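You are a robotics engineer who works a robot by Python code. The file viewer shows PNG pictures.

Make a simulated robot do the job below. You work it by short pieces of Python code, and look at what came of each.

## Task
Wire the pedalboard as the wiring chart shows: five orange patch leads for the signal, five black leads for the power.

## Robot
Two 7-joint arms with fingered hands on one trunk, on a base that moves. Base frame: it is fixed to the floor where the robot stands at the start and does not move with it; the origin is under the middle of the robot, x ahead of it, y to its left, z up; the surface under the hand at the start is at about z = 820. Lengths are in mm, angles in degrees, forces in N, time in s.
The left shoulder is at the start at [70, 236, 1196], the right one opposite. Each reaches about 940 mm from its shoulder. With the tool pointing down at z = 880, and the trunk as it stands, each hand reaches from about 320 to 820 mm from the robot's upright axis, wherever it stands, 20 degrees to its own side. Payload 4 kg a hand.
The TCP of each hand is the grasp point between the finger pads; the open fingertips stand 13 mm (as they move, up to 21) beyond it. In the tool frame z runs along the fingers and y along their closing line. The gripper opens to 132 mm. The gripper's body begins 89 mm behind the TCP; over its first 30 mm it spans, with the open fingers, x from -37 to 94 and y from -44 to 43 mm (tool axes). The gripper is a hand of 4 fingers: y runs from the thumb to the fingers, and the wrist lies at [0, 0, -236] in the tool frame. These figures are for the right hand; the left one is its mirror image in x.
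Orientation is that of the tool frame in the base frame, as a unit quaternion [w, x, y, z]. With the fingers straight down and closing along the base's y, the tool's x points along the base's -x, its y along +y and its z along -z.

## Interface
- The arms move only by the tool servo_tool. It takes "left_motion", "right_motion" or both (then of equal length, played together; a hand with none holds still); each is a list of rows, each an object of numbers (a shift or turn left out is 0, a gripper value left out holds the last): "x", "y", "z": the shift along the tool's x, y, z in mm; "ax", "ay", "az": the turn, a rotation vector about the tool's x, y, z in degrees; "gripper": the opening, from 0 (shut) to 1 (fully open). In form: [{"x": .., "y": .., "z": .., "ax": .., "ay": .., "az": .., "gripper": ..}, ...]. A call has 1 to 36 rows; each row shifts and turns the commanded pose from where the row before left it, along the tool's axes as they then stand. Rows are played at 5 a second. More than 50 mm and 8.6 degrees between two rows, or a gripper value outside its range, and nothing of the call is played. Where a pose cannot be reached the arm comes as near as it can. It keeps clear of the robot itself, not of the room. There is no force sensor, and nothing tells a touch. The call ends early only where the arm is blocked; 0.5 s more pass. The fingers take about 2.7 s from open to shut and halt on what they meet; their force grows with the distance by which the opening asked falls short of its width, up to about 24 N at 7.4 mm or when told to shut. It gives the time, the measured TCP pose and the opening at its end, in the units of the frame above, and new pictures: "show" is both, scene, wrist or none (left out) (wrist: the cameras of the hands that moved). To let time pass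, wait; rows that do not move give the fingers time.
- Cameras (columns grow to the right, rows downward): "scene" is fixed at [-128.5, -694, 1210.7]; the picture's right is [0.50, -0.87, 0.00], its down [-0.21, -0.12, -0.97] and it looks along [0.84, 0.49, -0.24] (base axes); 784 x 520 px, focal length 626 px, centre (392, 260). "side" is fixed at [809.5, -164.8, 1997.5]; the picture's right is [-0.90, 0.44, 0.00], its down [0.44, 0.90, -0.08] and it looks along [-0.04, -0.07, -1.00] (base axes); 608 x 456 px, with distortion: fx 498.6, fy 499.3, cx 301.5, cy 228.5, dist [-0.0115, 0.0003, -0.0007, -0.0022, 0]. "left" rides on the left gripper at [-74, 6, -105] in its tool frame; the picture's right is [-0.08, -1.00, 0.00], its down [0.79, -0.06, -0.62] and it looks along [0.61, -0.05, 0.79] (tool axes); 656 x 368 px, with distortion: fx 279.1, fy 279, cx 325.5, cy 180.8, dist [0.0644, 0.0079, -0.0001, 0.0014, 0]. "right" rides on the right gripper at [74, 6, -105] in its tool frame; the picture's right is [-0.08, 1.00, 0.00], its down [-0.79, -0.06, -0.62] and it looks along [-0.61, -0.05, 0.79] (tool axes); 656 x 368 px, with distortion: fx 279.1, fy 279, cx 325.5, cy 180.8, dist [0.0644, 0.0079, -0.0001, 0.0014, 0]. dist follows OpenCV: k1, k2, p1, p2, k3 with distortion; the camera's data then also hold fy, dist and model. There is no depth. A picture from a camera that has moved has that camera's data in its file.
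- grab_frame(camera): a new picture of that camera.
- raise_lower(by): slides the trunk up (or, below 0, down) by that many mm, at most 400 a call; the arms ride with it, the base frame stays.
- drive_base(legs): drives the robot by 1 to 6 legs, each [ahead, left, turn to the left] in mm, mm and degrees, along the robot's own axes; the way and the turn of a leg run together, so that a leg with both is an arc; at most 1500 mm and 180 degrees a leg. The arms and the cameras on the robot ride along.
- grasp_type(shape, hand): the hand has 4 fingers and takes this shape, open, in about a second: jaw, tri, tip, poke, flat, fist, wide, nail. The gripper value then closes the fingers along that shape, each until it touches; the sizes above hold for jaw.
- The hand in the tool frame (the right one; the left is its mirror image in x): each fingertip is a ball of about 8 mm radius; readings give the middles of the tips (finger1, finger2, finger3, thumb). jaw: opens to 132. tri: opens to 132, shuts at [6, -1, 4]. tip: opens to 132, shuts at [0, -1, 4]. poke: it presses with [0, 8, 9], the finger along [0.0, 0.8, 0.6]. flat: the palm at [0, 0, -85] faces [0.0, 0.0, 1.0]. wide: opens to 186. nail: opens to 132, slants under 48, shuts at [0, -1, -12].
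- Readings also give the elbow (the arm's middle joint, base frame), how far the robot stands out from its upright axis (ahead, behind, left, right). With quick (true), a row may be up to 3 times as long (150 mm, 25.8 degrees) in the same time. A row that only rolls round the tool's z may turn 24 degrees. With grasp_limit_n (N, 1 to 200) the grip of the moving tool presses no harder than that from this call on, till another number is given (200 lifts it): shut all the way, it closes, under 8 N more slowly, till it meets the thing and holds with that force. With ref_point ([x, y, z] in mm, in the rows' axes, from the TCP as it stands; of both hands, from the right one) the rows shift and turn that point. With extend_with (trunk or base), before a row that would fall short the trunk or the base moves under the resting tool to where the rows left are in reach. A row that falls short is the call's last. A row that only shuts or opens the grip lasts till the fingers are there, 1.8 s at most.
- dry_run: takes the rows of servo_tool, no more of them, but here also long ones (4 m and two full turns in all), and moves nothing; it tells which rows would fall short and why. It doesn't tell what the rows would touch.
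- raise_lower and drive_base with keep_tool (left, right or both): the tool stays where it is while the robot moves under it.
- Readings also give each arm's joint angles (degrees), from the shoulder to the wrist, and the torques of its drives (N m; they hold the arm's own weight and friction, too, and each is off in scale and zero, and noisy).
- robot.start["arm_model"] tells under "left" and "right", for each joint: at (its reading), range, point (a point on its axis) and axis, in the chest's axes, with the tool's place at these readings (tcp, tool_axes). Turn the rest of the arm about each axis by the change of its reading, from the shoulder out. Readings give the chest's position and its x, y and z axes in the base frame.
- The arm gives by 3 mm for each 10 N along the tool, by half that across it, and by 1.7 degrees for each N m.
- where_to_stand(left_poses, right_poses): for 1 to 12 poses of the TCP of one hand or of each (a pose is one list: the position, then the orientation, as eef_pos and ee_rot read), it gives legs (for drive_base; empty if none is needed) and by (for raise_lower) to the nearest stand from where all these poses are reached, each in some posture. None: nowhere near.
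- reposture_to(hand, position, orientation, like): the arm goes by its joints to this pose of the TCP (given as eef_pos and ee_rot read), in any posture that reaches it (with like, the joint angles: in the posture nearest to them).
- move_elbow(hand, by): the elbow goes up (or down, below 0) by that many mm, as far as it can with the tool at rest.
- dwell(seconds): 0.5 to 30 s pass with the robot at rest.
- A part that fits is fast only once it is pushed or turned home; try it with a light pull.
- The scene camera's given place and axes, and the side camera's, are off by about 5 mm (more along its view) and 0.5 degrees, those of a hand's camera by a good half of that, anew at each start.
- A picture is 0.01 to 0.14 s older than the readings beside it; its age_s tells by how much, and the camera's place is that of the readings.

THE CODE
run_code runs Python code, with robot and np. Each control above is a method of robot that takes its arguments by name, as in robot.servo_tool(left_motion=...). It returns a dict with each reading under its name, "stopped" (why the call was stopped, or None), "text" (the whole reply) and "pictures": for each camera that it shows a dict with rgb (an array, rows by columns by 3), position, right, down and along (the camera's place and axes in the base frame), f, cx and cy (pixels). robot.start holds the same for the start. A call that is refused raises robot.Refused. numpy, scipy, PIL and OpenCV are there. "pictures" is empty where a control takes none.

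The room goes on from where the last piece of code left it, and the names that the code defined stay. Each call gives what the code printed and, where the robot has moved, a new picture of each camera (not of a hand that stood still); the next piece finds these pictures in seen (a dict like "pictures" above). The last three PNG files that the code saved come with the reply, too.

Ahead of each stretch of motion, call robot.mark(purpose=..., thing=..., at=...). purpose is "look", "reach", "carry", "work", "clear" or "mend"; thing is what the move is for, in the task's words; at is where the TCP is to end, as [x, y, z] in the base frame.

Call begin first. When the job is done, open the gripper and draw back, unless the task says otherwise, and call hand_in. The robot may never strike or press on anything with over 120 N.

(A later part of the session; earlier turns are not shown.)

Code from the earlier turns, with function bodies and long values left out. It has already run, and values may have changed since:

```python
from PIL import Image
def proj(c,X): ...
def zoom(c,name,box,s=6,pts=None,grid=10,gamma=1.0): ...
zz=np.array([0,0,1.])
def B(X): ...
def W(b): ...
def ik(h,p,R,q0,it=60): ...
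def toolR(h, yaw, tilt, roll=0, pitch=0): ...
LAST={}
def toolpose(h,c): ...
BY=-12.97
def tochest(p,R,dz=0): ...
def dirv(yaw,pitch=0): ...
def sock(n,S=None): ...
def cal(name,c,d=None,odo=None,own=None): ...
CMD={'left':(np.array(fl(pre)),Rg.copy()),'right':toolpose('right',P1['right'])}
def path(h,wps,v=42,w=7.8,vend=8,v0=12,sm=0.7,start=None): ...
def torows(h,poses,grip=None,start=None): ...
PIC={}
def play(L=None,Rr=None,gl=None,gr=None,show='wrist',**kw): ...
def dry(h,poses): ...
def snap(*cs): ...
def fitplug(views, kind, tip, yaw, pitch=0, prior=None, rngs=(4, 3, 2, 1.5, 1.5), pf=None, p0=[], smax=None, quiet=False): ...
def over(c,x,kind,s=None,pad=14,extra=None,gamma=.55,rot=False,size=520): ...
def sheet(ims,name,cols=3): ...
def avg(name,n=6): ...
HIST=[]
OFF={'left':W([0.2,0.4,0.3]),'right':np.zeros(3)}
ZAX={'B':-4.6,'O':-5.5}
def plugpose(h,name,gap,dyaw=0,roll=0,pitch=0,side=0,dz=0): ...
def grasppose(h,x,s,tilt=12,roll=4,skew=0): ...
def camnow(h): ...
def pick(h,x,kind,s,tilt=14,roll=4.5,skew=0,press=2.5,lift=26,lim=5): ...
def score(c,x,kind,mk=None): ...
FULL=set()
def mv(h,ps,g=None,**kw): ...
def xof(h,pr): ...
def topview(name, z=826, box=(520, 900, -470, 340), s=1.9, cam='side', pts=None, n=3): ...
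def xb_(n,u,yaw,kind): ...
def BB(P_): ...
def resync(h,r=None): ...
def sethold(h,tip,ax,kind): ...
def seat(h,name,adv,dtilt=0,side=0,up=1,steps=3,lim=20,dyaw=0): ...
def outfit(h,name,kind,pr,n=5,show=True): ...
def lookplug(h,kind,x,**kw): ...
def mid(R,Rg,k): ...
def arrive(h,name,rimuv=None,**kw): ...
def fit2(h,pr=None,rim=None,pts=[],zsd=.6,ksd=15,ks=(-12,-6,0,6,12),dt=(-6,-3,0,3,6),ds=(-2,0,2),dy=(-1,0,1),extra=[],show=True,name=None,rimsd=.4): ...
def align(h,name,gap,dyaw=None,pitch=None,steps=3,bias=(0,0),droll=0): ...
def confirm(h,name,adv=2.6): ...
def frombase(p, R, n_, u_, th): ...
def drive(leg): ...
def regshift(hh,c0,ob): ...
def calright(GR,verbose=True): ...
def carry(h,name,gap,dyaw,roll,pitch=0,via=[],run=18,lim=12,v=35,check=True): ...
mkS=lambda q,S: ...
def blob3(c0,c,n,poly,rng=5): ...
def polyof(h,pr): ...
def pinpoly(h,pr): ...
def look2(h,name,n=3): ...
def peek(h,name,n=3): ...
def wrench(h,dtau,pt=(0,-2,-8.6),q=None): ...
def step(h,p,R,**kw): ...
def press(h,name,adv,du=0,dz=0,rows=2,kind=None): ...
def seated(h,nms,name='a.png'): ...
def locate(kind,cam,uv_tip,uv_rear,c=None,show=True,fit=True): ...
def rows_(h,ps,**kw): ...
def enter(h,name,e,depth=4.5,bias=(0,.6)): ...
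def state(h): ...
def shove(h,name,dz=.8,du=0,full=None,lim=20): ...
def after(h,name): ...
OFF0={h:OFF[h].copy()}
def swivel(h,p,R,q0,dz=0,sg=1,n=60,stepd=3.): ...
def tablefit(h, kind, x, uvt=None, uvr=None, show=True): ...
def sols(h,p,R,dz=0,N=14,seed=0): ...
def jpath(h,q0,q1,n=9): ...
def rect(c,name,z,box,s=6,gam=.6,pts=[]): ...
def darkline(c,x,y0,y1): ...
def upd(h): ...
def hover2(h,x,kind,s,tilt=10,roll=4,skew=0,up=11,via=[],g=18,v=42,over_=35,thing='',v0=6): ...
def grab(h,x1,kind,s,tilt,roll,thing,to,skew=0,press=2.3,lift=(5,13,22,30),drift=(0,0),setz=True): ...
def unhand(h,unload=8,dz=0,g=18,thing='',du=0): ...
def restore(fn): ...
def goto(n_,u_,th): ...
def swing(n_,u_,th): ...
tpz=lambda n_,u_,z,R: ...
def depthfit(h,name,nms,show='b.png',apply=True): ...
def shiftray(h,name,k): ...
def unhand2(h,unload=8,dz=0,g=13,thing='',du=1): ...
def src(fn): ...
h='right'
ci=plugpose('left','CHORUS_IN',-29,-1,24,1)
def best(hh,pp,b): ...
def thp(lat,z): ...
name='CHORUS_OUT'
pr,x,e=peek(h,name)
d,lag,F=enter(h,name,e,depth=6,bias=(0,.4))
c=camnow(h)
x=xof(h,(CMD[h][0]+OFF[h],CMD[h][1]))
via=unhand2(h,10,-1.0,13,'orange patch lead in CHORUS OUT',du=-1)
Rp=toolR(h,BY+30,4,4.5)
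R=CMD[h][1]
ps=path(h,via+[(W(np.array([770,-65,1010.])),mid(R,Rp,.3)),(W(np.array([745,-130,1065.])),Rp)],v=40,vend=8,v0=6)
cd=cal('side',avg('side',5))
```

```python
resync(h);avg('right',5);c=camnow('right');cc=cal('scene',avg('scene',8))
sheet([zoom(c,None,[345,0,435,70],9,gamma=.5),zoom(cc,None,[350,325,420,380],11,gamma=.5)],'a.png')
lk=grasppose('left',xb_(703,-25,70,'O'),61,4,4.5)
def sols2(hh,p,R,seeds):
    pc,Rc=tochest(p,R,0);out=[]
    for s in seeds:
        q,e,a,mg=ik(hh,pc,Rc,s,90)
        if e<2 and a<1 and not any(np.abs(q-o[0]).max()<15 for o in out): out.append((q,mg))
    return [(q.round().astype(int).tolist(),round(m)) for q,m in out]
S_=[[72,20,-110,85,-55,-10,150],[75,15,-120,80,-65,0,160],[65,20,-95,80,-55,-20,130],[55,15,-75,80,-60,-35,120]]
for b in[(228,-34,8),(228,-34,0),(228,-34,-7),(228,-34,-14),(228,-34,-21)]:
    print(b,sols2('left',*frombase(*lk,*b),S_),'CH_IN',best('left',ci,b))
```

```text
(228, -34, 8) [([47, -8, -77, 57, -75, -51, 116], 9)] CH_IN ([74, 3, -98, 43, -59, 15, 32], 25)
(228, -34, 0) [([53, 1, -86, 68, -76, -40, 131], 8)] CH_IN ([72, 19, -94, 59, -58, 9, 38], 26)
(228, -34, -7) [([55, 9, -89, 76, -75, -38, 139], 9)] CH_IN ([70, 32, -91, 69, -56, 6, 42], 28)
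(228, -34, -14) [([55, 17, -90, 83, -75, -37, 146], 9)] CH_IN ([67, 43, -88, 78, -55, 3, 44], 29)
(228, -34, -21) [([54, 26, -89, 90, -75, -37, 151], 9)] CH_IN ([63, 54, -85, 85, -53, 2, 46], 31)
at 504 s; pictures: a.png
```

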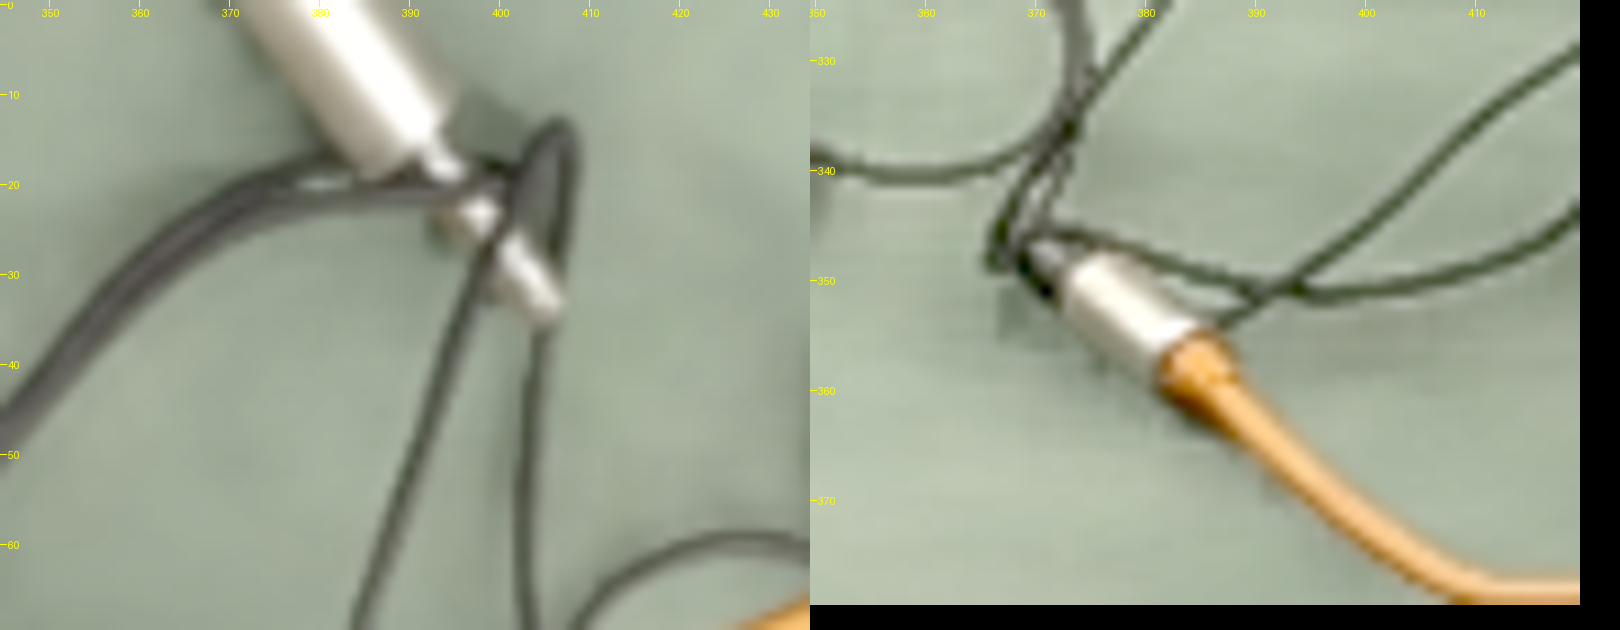

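```python
sethold('right',[-65,-2.5,-6],[-2.6,-7.4],'O');OFF['left']=np.zeros(3)
P_={'L2 pick':('left',lk),'CH_IN':('left',ci),
'O4 pick':('right',grasppose('right',xb_(780,238,78,'O'),61,4,4.5)),'TU_OUT':('right',plugpose('right','TUNER_OUT',-29,.5,4,0)),
'O5 pickL':('left',grasppose('left',xb_(686,280,108,'O'),61,4,4.5)),'DE_IN L':('left',plugpose('left','DELAY_IN',-29,-1,20,0)),
'O5 pickR':('right',grasppose('right',xb_(686,280,108,'O'),61,4,4.5)),'DE_IN R':('right',plugpose('right','DELAY_IN',-29,0,-12,0)),
'L4 pick':('right',grasppose('right',xb_(570,-98,121,'O'),61,4,4.5)),'DE_OUT':('right',plugpose('right','DELAY_OUT',-29,0,24,0))}
SL=[[72,20,-110,85,-55,-10,150],[75,0,-110,50,-60,0,100],[47,-8,-77,57,-75,-51,116],[74,3,-98,43,-59,15,32],[70,50,-110,96,-51,-18,140],[60,50,-85,85,-53,2,46]]
SR=[[63,-10,-98,48,-68,-12,-27],[79,14,-104,60,-67,1,56],[70,30,-100,90,-65,-20,-20],[72,5,-95,45,-60,5,20]]
for b in[(228,-34,4),(228,-34,10),(228,-34,14),(228,-34,18),(228,-34,24),(250,0,12)]:
    print(b)
    for nm,(hh,pp) in P_.items():
        s=sols2(hh,*frombase(*pp,*b),SL if hh=='left' else SR);print('   ',nm,max(s,key=lambda a:a[1]) if s else None)
```

```text
(228, -34, 4)
    L2 pick ([51, -4, -83, 63, -76, -44, 124], 8)
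    CH_IN ([73, 12, -95, 52, -58, 12, 35], 26)
    O4 pick None
    TU_OUT ([54, -14, -23, 30, -57, -74, -4], 9)
    O5 pickL ([52, 35, -80, 83, -73, -34, 144], 11)
    DE_IN L ([77, 27, -102, 46, -63, 23, 17], 21)
    O5 pickR None
    DE_IN R None
    L4 pick ([62, 34, -104, 101, -66, -22, -53], 18)
    DE_OUT ([76, -22, -133, 23, -33, 35, 77], 1)
(228, -34, 10)
    L2 pick ([30, -12, -50, 60, -64, -78, 84], 11)
    CH_IN ([74, -1, -101, 38, -58, 19, 32], 22)
    O4 pick None
    TU_OUT ([75, -3, -95, 37, -71, -4, 50], 13)
    O5 pickL ([54, 27, -81, 76, -73, -34, 140], 11)
    DE_IN L ([78, 13, -113, 32, -60, 34, 16], 24)
    O5 pickR None
    DE_IN R None
    L4 pick ([58, 41, -101, 105, -65, -25, -51], 19)
    DE_OUT ([71, -9, -90, 27, -56, 5, 45], 14)
(228, -34, 14)
    L2 pick ([39, -15, -63, 52, -69, -66, 95], 8)
    CH_IN ([76, -11, -115, 30, -52, 31, 37], 12)
    O4 pick ([69, -22, -139, 23, -48, 31, 1], 1)
    TU_OUT ([77, 5, -100, 49, -69, -2, 59], 15)
    O5 pickL ([55, 22, -81, 72, -74, -35, 137], 10)
    DE_IN L ([79, 4, -129, 27, -50, 47, 26], 18)
    O5 pickR None
    DE_IN R None
    L4 pick ([55, 46, -98, 108, -65, -26, -51], 19)
    DE_OUT ([67, 1, -79, 39, -59, -7, 44], 24)
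(228, -34, 18)
    L2 pick ([34, -18, -58, 51, -59, -73, 79], 5)
    CH_IN ([78, -19, -133, 26, -38, 44, 51], 4)
    O4 pick ([67, -13, -109, 24, -62, 7, -18], 10)
    TU_OUT ([78, 13, -101, 57, -68, -2, 63], 16)
    O5 pickL ([55, 16, -80, 66, -74, -36, 133], 10)
    DE_IN L ([79, -3, -144, 23, -34, 57, 41], 3)
    O5 pickR ([68, -22, -123, 25, -59, 18, -33], 1)
    DE_IN R None
    L4 pick ([52, 51, -95, 111, -64, -28, -50], 20)
    DE_OUT ([66, 9, -79, 48, -59, -8, 49], 25)
(228, -34, 24)
    L2 pick ([30, -23, -58, 49, -44, -77, 60], 0)
    CH_IN None
    O4 pick ([63, 2, -90, 40, -66, -10, -19], 18)
    TU_OUT ([78, 23, -101, 67, -67, -4, 68], 17)
    O5 pickL ([54, 7, -76, 58, -74, -40, 124], 10)
    DE_IN L None
    O5 pickR ([63, -7, -94, 37, -68, -9, -42], 16)
    DE_IN R None
    L4 pick ([45, 59, -90, 114, -62, -30, -50], 22)
    DE_OUT ([65, 20, -79, 60, -58, -9, 55], 26)
(250, 0, 12)
    L2 pick ([25, -15, -52, 61, -51, -83, 73], 8)
    CH_IN ([73, -4, -99, 42, -59, 14, 34], 19)
    O4 pick ([61, -11, -87, 31, -67, -16, -30], 12)
    TU_OUT ([78, 11, -103, 62, -67, -3, 64], 17)
    O5 pickL ([54, 23, -83, 79, -75, -36, 146], 9)
    DE_IN L ([77, 15, -104, 43, -63, 23, 19], 21)
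    O5 pickR ([59, -19, -88, 28, -70, -18, -54], 4)
    DE_IN R None
    L4 pick ([52, 50, -97, 111, -64, -29, -54], 20)
    DE_OUT ([66, 7, -82, 54, -59, -8, 50], 25)
at 504 s; pictures: none, as the robot has not moved
```

```python
for b in[(255,-10,11),(265,-20,11),(265,0,9),(275,-20,10),(275,-40,12)]:
    o=[]
    for nm,(hh,pp) in P_.items():
        if nm in('O5 pickR','DE_IN R'): continue
        s=sols2(hh,*frombase(*pp,*b),SL if hh=='left' else SR);s=max(s,key=lambda a:a[1]) if s else None
        o.append((nm,s[1] if s else None,(s[0][1],s[0][3]) if s else None))
    print(b,o)
swing(265,-20,11)
print(LAST['stands out'])
Image.fromarray((255*(avg('side',4)['rgb']/255.)**.5).astype(np.uint8)).crop((360,80,608,400)).resize((744,960),Image.BICUBIC).save('a.png')
Image.fromarray((255*(avg('scene',6)['rgb']/255.)**.45).astype(np.uint8)).crop((0,280,560,520)).resize((1400,600),Image.BICUBIC).save('b.png')
```

```text
(255, -10, 11) [('L2 pick', 10, (-13, 64)), ('CH_IN', 24, (1, 48)), ('O4 pick', 8, (-15, 24)), ('TU_OUT', 16, (8, 59)), ('O5 pickL', 9, (26, 81)), ('DE_IN L', 21, (19, 47)), ('L4 pick', 19, (47, 111)), ('DE_OUT', 25, (4, 51))]
(265, -20, 11) [('L2 pick', 11, (-12, 64)), ('CH_IN', 25, (4, 53)), ('O4 pick', 7, (-16, 24)), ('TU_OUT', 16, (7, 61)), ('O5 pickL', 10, (28, 84)), ('DE_IN L', 21, (22, 51)), ('L4 pick', 19, (46, 112)), ('DE_OUT', 25, (4, 52))]
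(265, 0, 9) [('L2 pick', 10, (-13, 66)), ('CH_IN', 26, (5, 55)), ('O4 pick', 9, (-14, 29)), ('TU_OUT', 16, (7, 61)), ('O5 pickL', 9, (28, 85)), ('DE_IN L', 22, (25, 56)), ('L4 pick', 19, (47, 111)), ('DE_OUT', 25, (4, 54))]
(275, -20, 10) [('L2 pick', 6, (-10, 63)), ('CH_IN', 26, (8, 59)), ('O4 pick', 7, (-16, 27)), ('TU_OUT', 16, (6, 62)), ('O5 pickL', 10, (31, 87)), ('DE_IN L', 22, (26, 57)), ('L4 pick', 19, (45, 113)), ('DE_OUT', 25, (3, 54))]
(275, -40, 12) [('L2 pick', 6, (-9, 65)), ('CH_IN', 25, (7, 57)), ('O4 pick', 5, (-18, 22)), ('TU_OUT', 16, (6, 61)), ('O5 pickL', 10, (31, 86)), ('DE_IN L', 21, (23, 52)), ('L4 pick', 19, (44, 113)), ('DE_OUT', 25, (3, 52))]
left_eef_pos [ 586.  394. 1040.]
right_eef_pos [ 754. -214. 1066.]
left_elbow [ 342.  567. 1392.]
right_elbow [ 610. -495. 1427.]
[502.0, 288.0, 635.0, 607.0]
at 504 s; pictures: a.png, b.png
```

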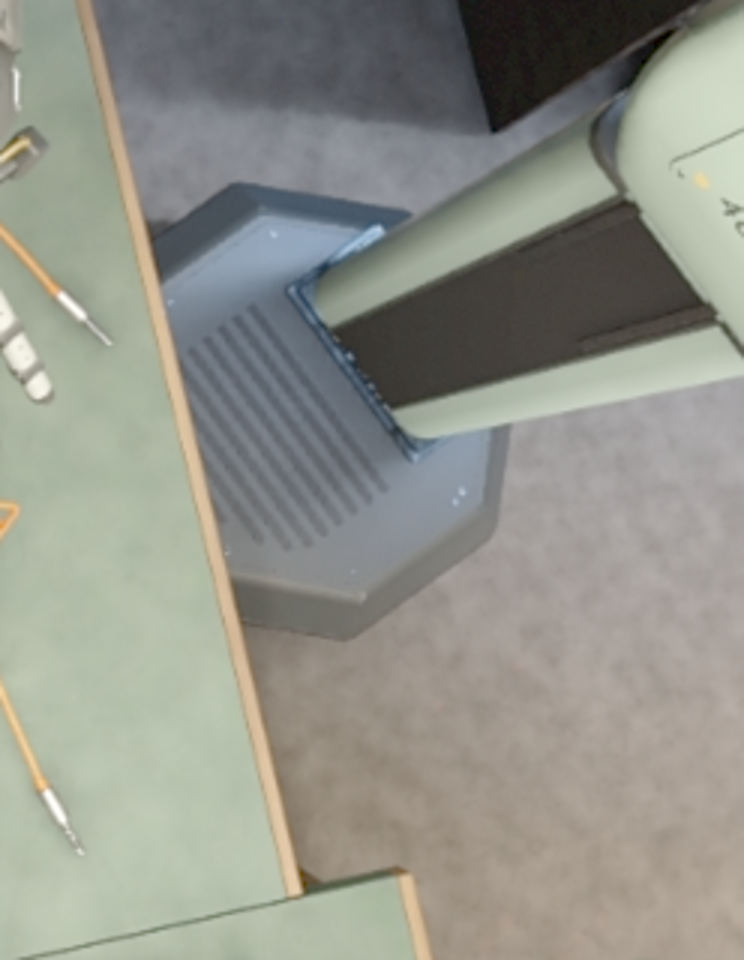

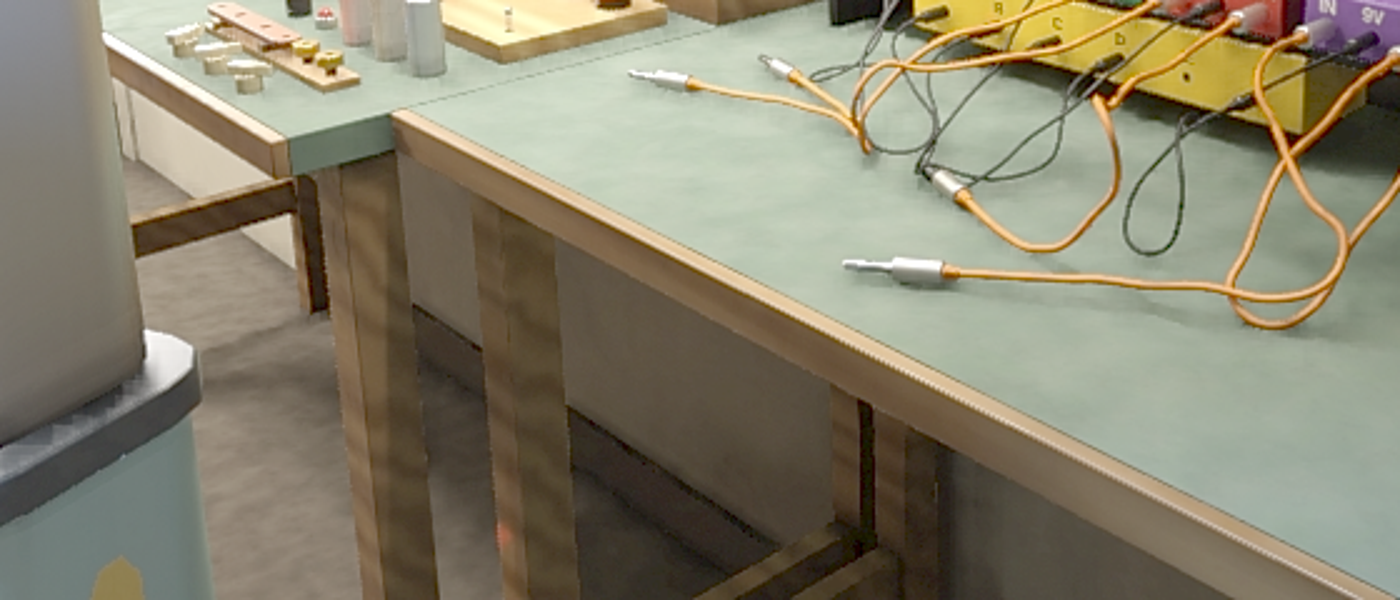

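```python
swing(260,0,10)
robot.mark(purpose='reach',thing='orange patch lead for FUZZ OUT - CHORUS IN',at=lk[0].tolist())
r=goto(260,0,10)
for nm,(hh,pp) in P_.items():
    if nm in('O5 pickR','DE_IN R'): continue
    s=sols2(hh,*pp,SL if hh=='left' else SR);print(nm,s)
print(LAST['left_joint angles'])
```

```text
left_eef_pos [ 588.  408. 1040.]
right_eef_pos [ 745. -203. 1066.]
left_elbow [ 347.  586. 1392.]
right_elbow [ 597. -481. 1427.]
[40.3, 23.6, -12.0]
left [ 590.  407. 1040.]
right [ 747. -204. 1065.]
None base [259.6  -2.7   0. ] 10.07 506.1
L2 pick [([37, -14, -66, 57, -75, -67, 107], 9), ([23, -13, -51, 65, -53, -85, 75], 10)]
CH_IN [([72, 3, -96, 52, -58, 8, 38], 26)]
O4 pick [([60, -13, -85, 30, -68, -19, -31], 10)]
TU_OUT [([78, 8, -103, 62, -67, -3, 64], 17)]
O5 pickL [([53, 27, -84, 84, -75, -36, 150], 9)]
DE_IN L [([76, 22, -101, 53, -62, 18, 23], 22)]
L4 pick [([53, 48, -98, 112, -65, -29, -53], 19)]
DE_OUT [([66, 5, -82, 54, -59, -9, 51], 25)]
[91.5, 75.0, -100.8, 130.3, -79.6, -10.7, 106.5]
at 506 s; pictures: scene, right, left, side
```

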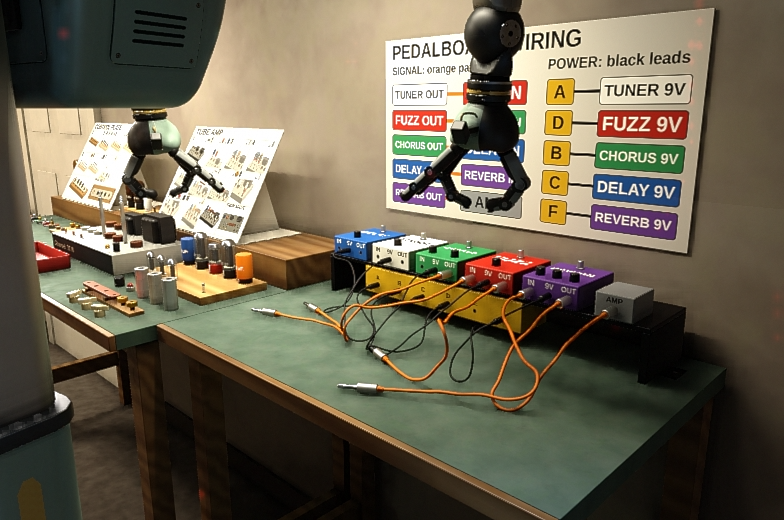

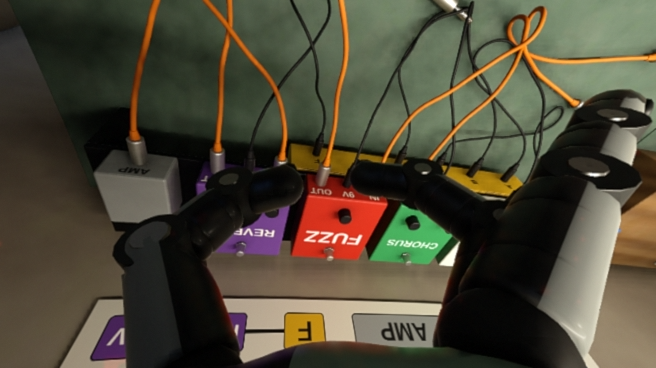

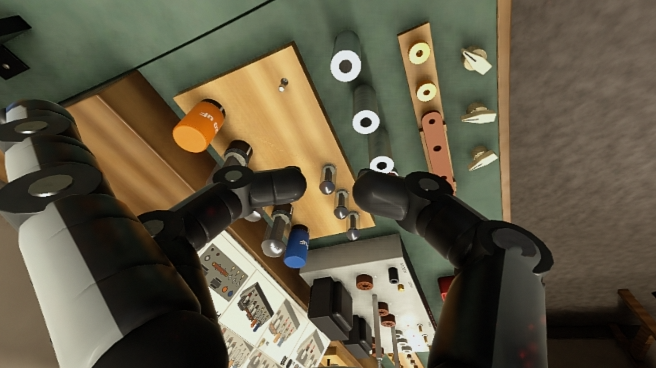

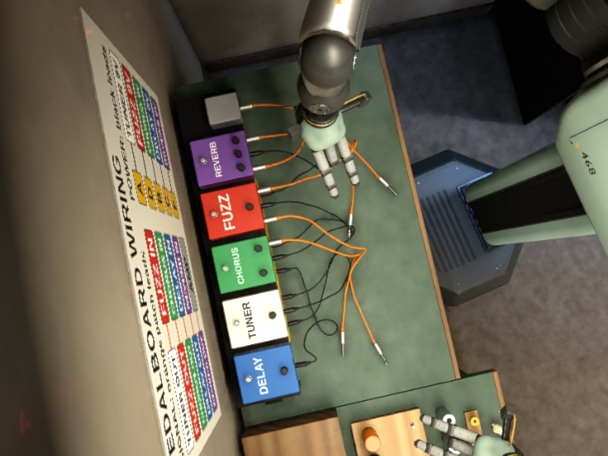

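```python
cc=cal('scene',avg('scene',8));cd=cal('side',avg('side',8));avg('right',5);cr=camnow('right')
x0=xb_(703,-26,70,'O')
best_=None
for pt in(0,4,8,12):
    xx=x0.copy();xx[4]=pt;xx[2]=827.5+57*np.sin(np.radians(pt))
    x=fitplug([(cc,1,None),(cd,1,None)],'O',xx[:3],xx[3],xx[4],rngs=(2,1.5));print(pt,score(cc,x,'O',None)+score(cd,x,'O',None),B(x[:3]-61*dirv(x[3],x[4])).round(1))
    s=score(cc,x,'O',None)+score(cd,x,'O',None)
    if best_ is None or s>best_[0]: best_=(s,x)
x=best_[1]
sheet([over(c_,x,'O',size=600,pad=8,gamma=.5) for c_ in(cc,cd,cr)],'a.png')
```

```text
fit tip [702.1 -27.6 828.5] yaw 69.3 pitch 1.1 [] sd [0.9 1.1 0.9 1.2 1.5] [(43, 0.35), (50, 0.56)]
0 966.2078919389521 [680.5 -84.6 827.3]
fit tip [702.3 -27.6 833.5] yaw 69.0 pitch 6.2 [] sd [0.8 0.9 1.  1.2 1.8] [(44, 0.38), (47, 0.45)]
4 980.2625529571807 [680.6 -84.3 826.9]
fit tip [702.1 -27.5 835.7] yaw 69.7 pitch 9.3 [] sd [0.8 0.9 0.9 1.3 1.7] [(49, 0.44), (47, 0.6)]
8 976.175990923851 [681.2 -84.  825.8]
fit tip [702.7 -28.7 837.8] yaw 66.6 pitch 6.9 [] sd [0.9 0.9 1.1 1.1 1.8] [(40, 0.48), (46, 0.36)]
12 958.0802310717215 [678.7 -84.3 830.4]
at 506 s; pictures: a.png
```

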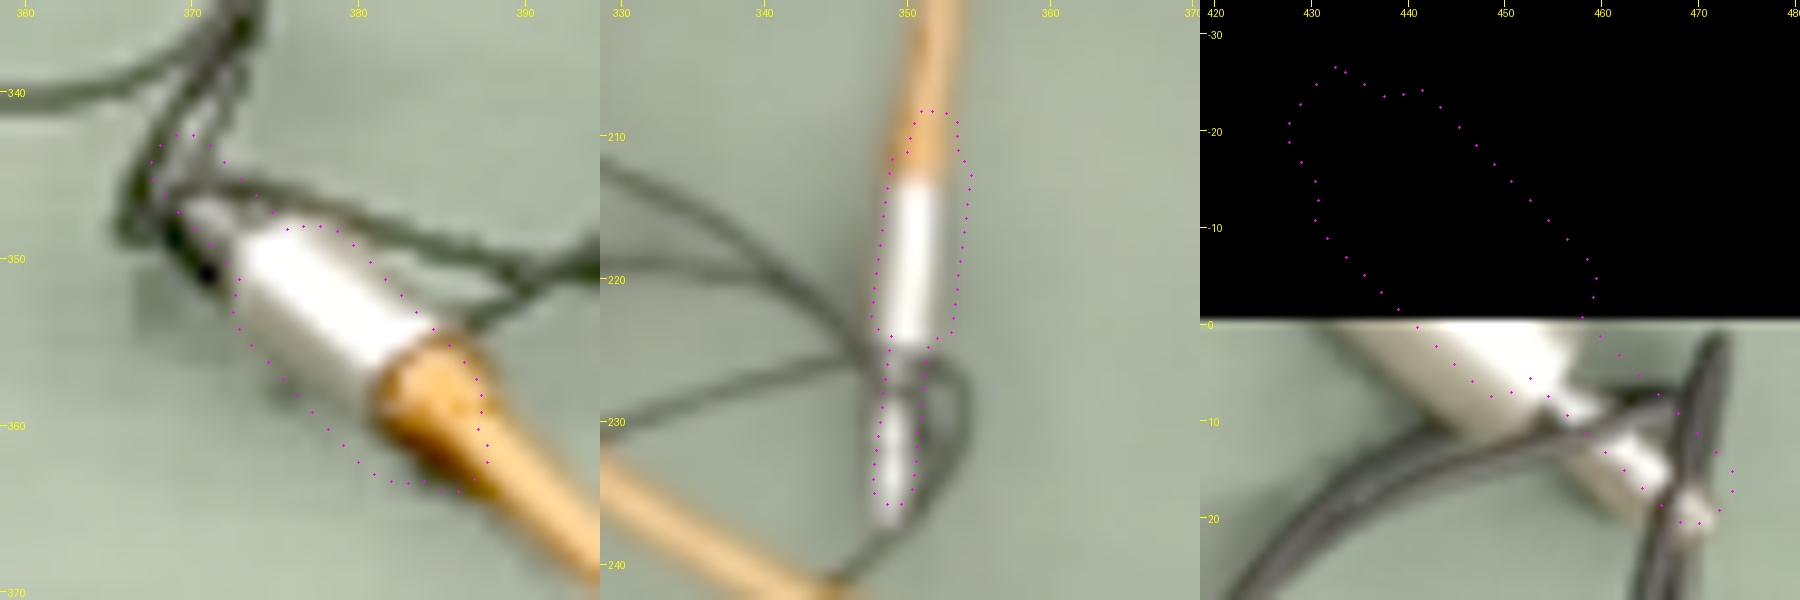

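```python
h='left';ZAX['O']=-8.4;OFF[h]=np.zeros(3)
xl=xb_(703.5,-25.5,69,'O')
tp,Rg=grasppose(h,xl,61,4,5.5,-2);tp=tp-[0,0,1.5];R=CMD[h][1]
pl=path(h,[(W(np.array([640,130,1020.])),mid(R,Rg,.6)),(tp+[0,0,110]+W([-8,15,0]),Rg),(tp+45*zz,Rg),(tp+16*zz,Rg)],v=42,vend=6,v0=8)
pr_=path('right',[(W(np.array([700,-380,1075.])),toolR('right',BY+35,4,4.5))],v=30)
pr_=pr_+[pr_[-1]]*(len(pl)-len(pr_))
r=robot.dry_run(left_motion=torows('left',pl),right_motion=torows('right',pr_));print(len(pl),r['text'][:500])
if 'short' not in r['text']:
    robot.mark(purpose='reach',thing='orange patch lead for FUZZ OUT - CHORUS IN',at=tp.tolist())
    r=play(L=pl,Rr=pr_,gl=21);snap(h);HIST.append((h,PIC[h],CMD[h]))
    x1=tablefit(h,'O',xl)
```

```text
17 every row is in reach
left fingertips at the last pose, as now bent (base frame): [[716.0, -314.0, 857.0], [661.0, -245.0, 849.0], [743.0, -276.0, 860.0], [631.0, -224.0, 847.0]]
right fingertips at the last pose, as now bent (base frame): [[536.0, -442.0, 1093.0], [589.0, -512.0, 1088.0], [579.0, -426.0, 1097.0], [603.0, -547.0, 1086.0]]
clock: 508.6
left_eef_pos: [655.0, 12.1, 1019.8]
left_ee_rot: [0.023, 0.899, 0.435, 0.048]
left_gripper_width: 21.1
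left_shape: nail
left_fingertips: [[-23.6, 102.7, -12.0], [-0.2, 17.7, -10.4], [22.5, 103.8, -12.2], [-0.9, -19.9, -13.6]]
left_joint angles: [99.9, 24.4, -113.8, 127.1, -70.2, -10.5, 154.8]
left_joint torques: [17.79, -0.14, 9.03, 2.2, 0.15, -0.71, -0.17]
left_elbow: [665.0, 272.2, 1439.3]
right_eef_pos: [603.1, -515.3, 1072.8]
right_ee_rot: [0.028, -0.178, 0.983, 0.046]
right_gripper_width: 20.0
right_shape: nail
right_fingertips: [[23.3, 103.3, -12.1], [0.3, 18.5, -10.9], [-23.2, 102.1, -12.2], [-0.1, -20.0, -11.8]]
right_joint angles: [105.6, 90.2, -106.6, 121.8, -84.3, 3.2, 8.3]
right_joint torques: [12.09, -4.06, 6.83, 0.54, 0.14, 0.15, 0.16]
right_elbow: [323.7, -649.5, 1392.5]
right hand out of reach, approached as far as the arm can: row 7 (row 7: joint 5 at its end (1 is at the shoulder); short by 4.0 mm and 0.0 degrees)
left joints allow a turn about the tool's z of: [330.0, -20.0]
right joints allow a turn about the tool's z of: [160.0, -180.0]
trunk travel left (down, up): [-875.0, 65.0]
robot x, y, heading: [252.3, -60.9, -2.9]
stands out: [505.0, 288.0, 424.0, 654.0]
chest position: [257.5, -61.6, 1393.7]
chest axes: [[0.9986, -0.0527, -0.0028], [0.0528, 0.9986, 0.0016], [0.0027, -0.0018, 1.0]]
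left rows 17 B [ 634.1  159.7 1019.6] err [-49.4  242.39 184.6 ] [ 0.11  0.65 -2.56] w 21.1 tips [-0.2, 17.7, -10.4] [-0.9, -19.9, -13.6] q [ 100.   24. -114.  127.  -70.  -10.  155.] t 508.6
right rows 17 B [ 701.5 -367.5 1074.4] err [ 1.51 12.47 -0.55] [ 0.17 -0.2  -1.53] w 20.0 tips [0.3, 18.5, -10.9] [-0.1, -20.0, -11.8] q [ 106.   90. -107.  122.  -84.    3.    8.] t 508.6
fit tip [703.3 -25.5 827.9] yaw 66.0 pitch 0.0 [] sd [0.  0.  0.7 0.  1. ] []
[703.3 -25.5 827.9] 66.0 shift [-0.2  0.   0. ]
at 509 s; pictures: scene, right, left, side, b.png
```

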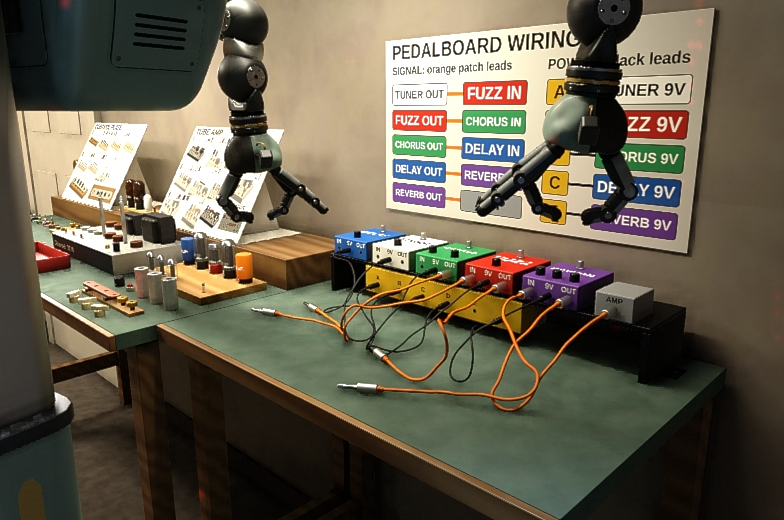

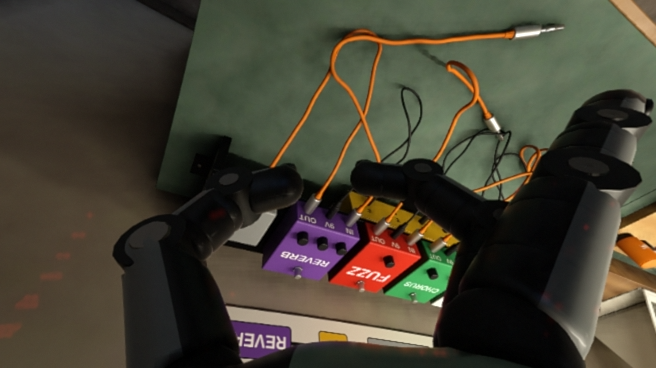

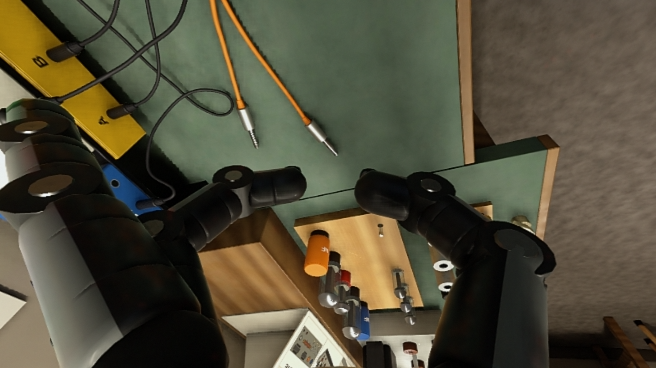

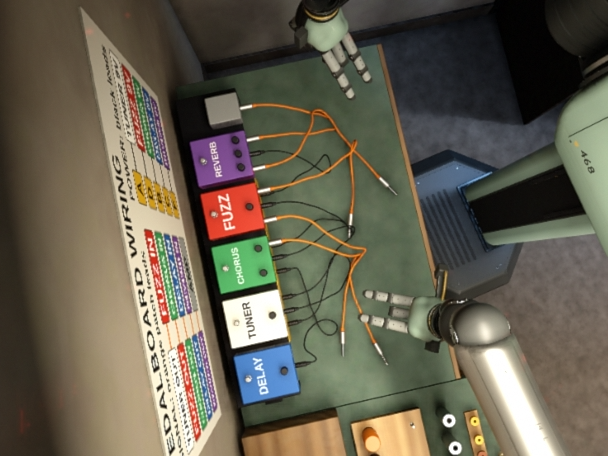

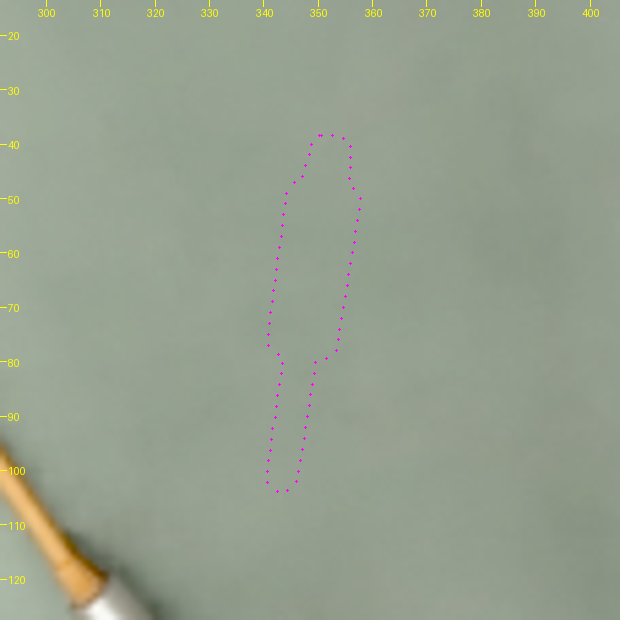

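```python
resync('left');resync('right');R=CMD[h][1]
pl=path(h,[(W(np.array([665,10,965.])),mid(R,Rg,.3)),(tp+[0,0,85]+W([-6,12,0]),Rg),(tp+42*zz,Rg),(tp+16*zz,Rg)],v=40,vend=6,v0=10)
r=dry(h,pl)
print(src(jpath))
print(jpath(h,pl) if True else '')
```

```text
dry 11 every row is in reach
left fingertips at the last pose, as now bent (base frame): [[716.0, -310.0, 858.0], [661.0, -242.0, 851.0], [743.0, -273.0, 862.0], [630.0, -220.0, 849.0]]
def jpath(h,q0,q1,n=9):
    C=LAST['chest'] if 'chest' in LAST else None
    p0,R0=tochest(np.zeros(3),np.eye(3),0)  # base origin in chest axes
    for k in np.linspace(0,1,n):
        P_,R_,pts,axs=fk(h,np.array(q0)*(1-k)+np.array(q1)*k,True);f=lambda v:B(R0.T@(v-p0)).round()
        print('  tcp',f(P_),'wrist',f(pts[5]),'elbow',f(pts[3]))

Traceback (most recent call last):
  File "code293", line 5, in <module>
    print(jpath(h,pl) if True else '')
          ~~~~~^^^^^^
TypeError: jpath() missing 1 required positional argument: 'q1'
at 509 s; pictures: scene, side
```

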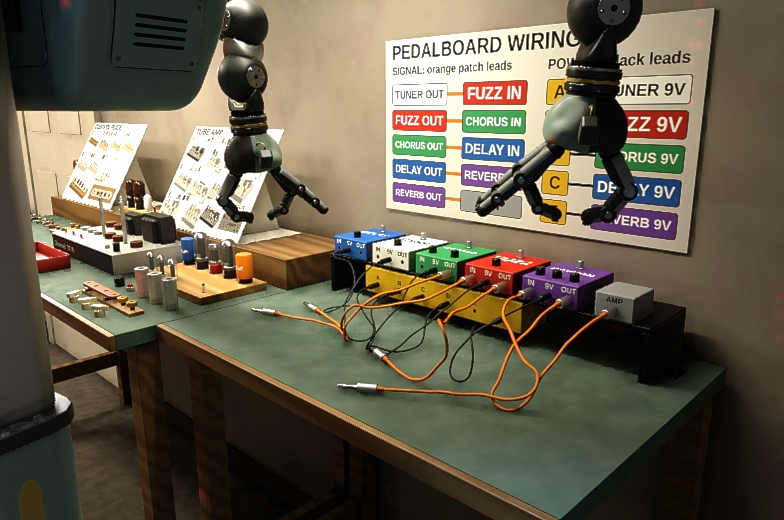

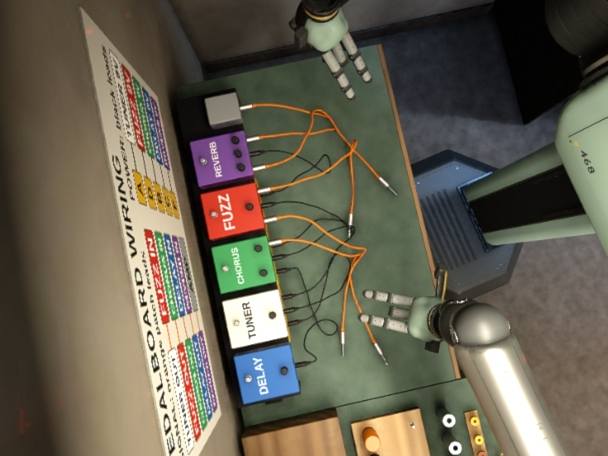

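```python
robot.mark(purpose='reach',thing='orange patch lead for FUZZ OUT - CHORUS IN',at=tp.tolist())
r=mv(h,pl,21)
x1=tablefit(h,'O',xl)
```

```text
left rows 11 B [683.4 -78.5 838.1] err [-0.14  4.19  3.14] [ 0.    0.05 -0.06] w 21.1 tips [-0.2, 17.7, -10.4] [-0.9, -19.9, -13.6] q [  68.  -16. -113.   68.  -67.  -20.  143.] t 511.2
fit tip [704.1 -26.8 827.7] yaw 71.0 pitch -0.5 [] sd [0.3 0.4 0.5 0.2 0.8] [(160, 0.37)]
[704.1 -26.8 827.7] 71.0 shift [ 0.6 -1.3 -0.2]
at 511 s; pictures: scene, left, side, b.png
```

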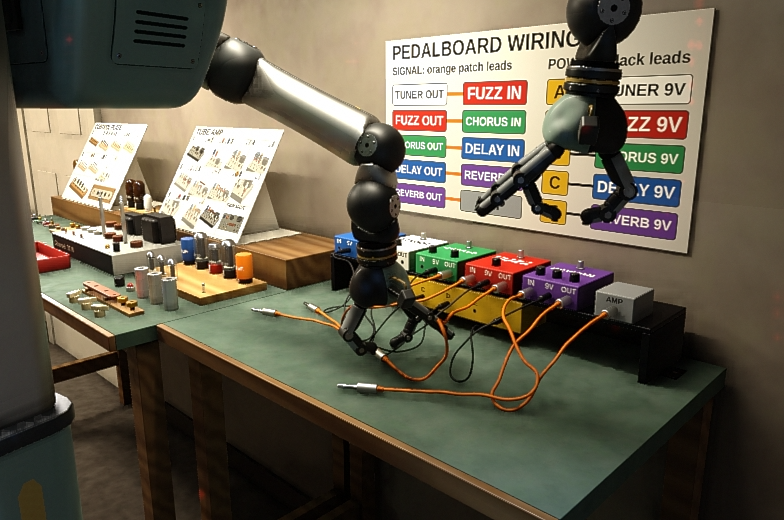

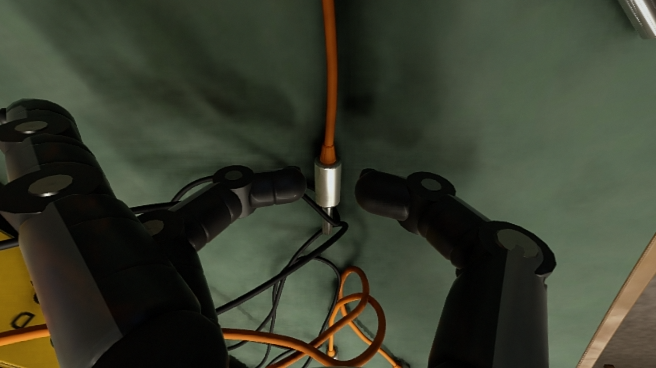

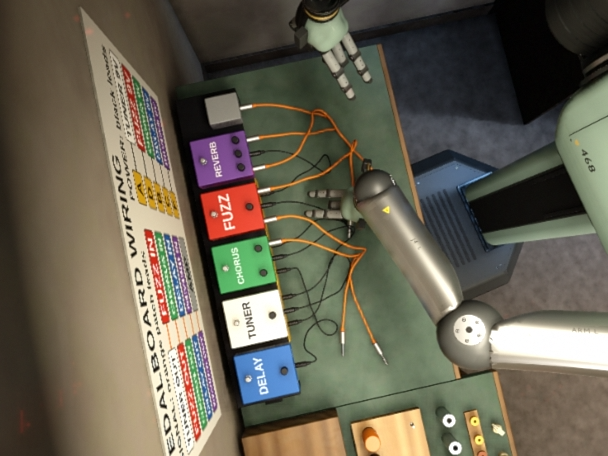

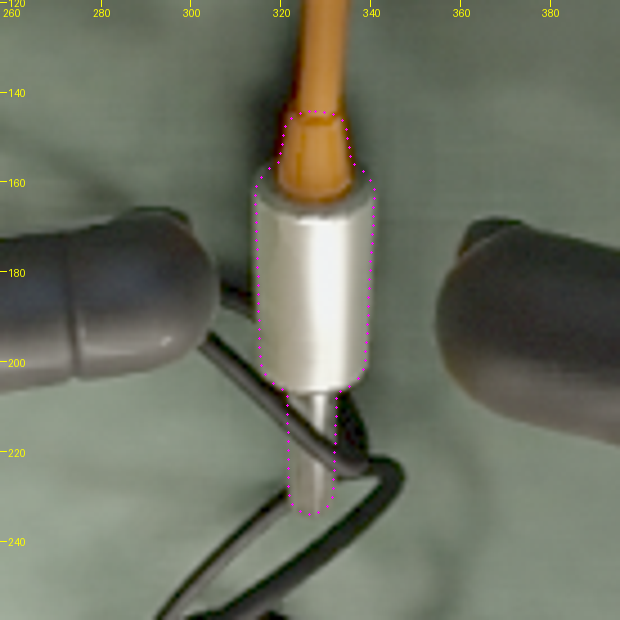

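```python
OFF[h][2]=(LAST[h+'_eef_pos'][2]+toolpose(h,HIST[-1][1])[0][2])/2-CMD[h][0][2];print(OFF[h])
robot.mark(purpose='reach',thing='orange patch lead for FUZZ OUT - CHORUS IN',at=grasppose(h,x1,61,4,5)[0].tolist())
tp,Rg,A1,A2=pick(h,x1,'O',61,4,5,-1,press=2.0,lim=12)
d=dirv(x1[3]);ps=[(tp+a*zz-b*d,Rg) for a,b in[(4,1),(6,8),(7,17),(9,26),(14,33),(24,37),(36,38)]]
robot.mark(purpose='carry',thing='orange patch lead to CHORUS IN',at=ps[-1][0].tolist())
r=mv(h,ps)
sheet([zoom(a,None,[280,130,375,290],5,gamma=.45) for a in(A1,A2,PIC[h])],'a.png')
```

```text
[0.         0.         2.73907804]
left rows 5 B [686.3 -80.8 817.4] err [0.31 3.77 2.89] [-0.02 -0.08  0.17] w 21.0 tips [-0.2, 17.7, -10.4] [-0.9, -19.9, -13.6] q [  64.  -17. -111.   62.  -67.  -22.  141.] t 512.6
[15.96, -7.24, 7.93, 2.74, 0.15, -0.48, -0.15]
left rows 1 B [686.6 -81.  816.9] err [0.58 3.58 2.36] [-0.05 -0.1   0.16] w 3.0 tips [0.0, 5.6, -12.6] [0.0, -12.2, -13.8] q [  64.  -17. -111.   62.  -67.  -22.  141.] t 514.1
left rows 7 B [ 674.2 -117.8  853.5] err [0.54 2.67 2.93] [-0.16 -0.13  0.15] w 0.3 tips [0.1, 6.2, -10.0] [-0.3, -10.9, -12.6] q [ 57. -20. -96.  59. -77. -36. 137.] t 516.4
at 517 s; pictures: scene, left, side, a.png
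```

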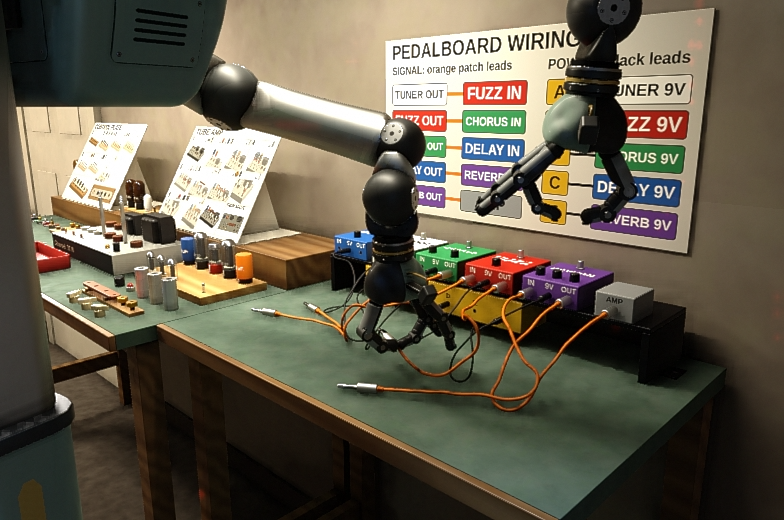

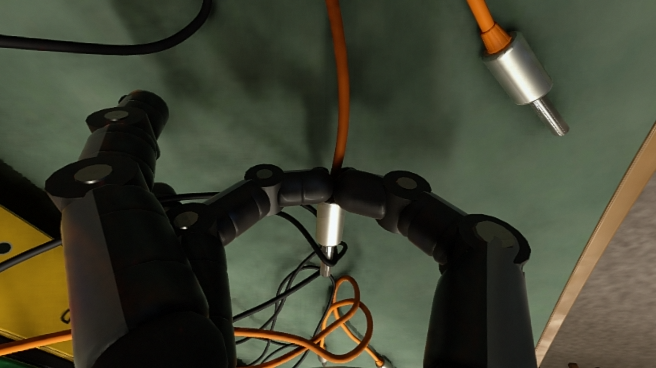

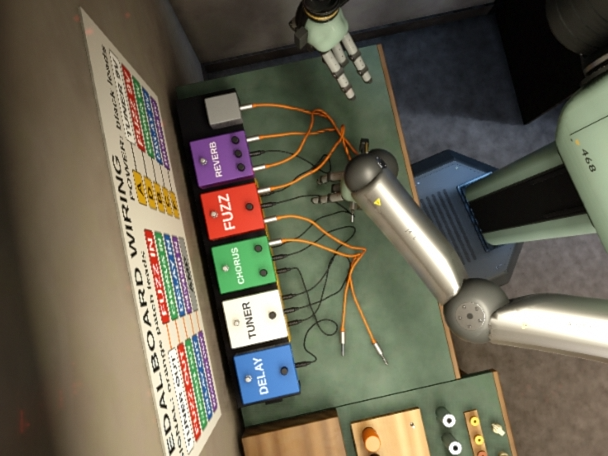

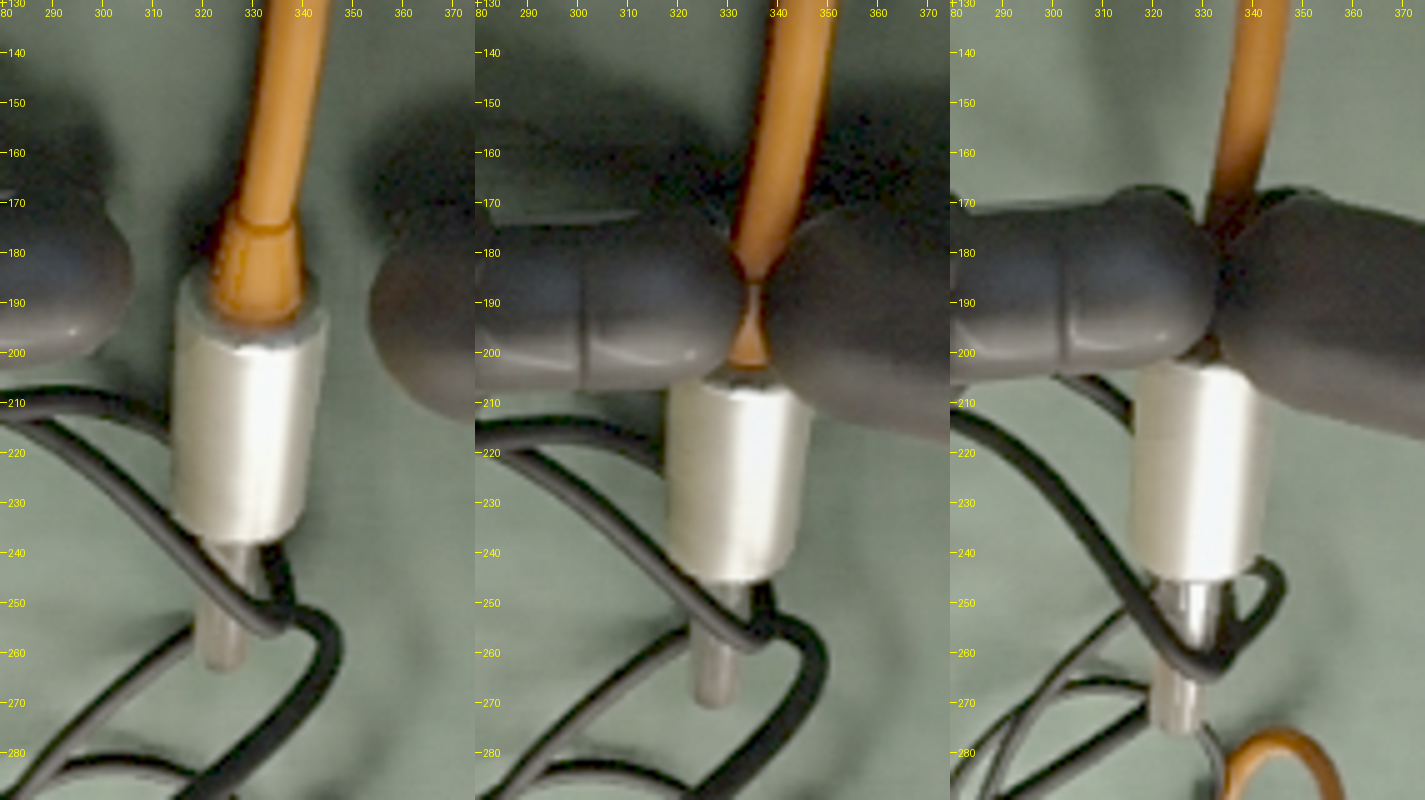

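```python
avg(h,6);c=camnow(h);cc=cal('scene',avg('scene',8));cd=cal('side',avg('side',8))
zoom(c,'a.png',[130,150,420,368],5.5,gamma=.4,grid=20)
sheet([zoom(cc,None,[340,290,480,385],6.5,gamma=.45),zoom(cd,None,[265,170,385,265],6.5,gamma=.5)],'b.png')
```

```text
at 517 s; pictures: a.png, b.png
```

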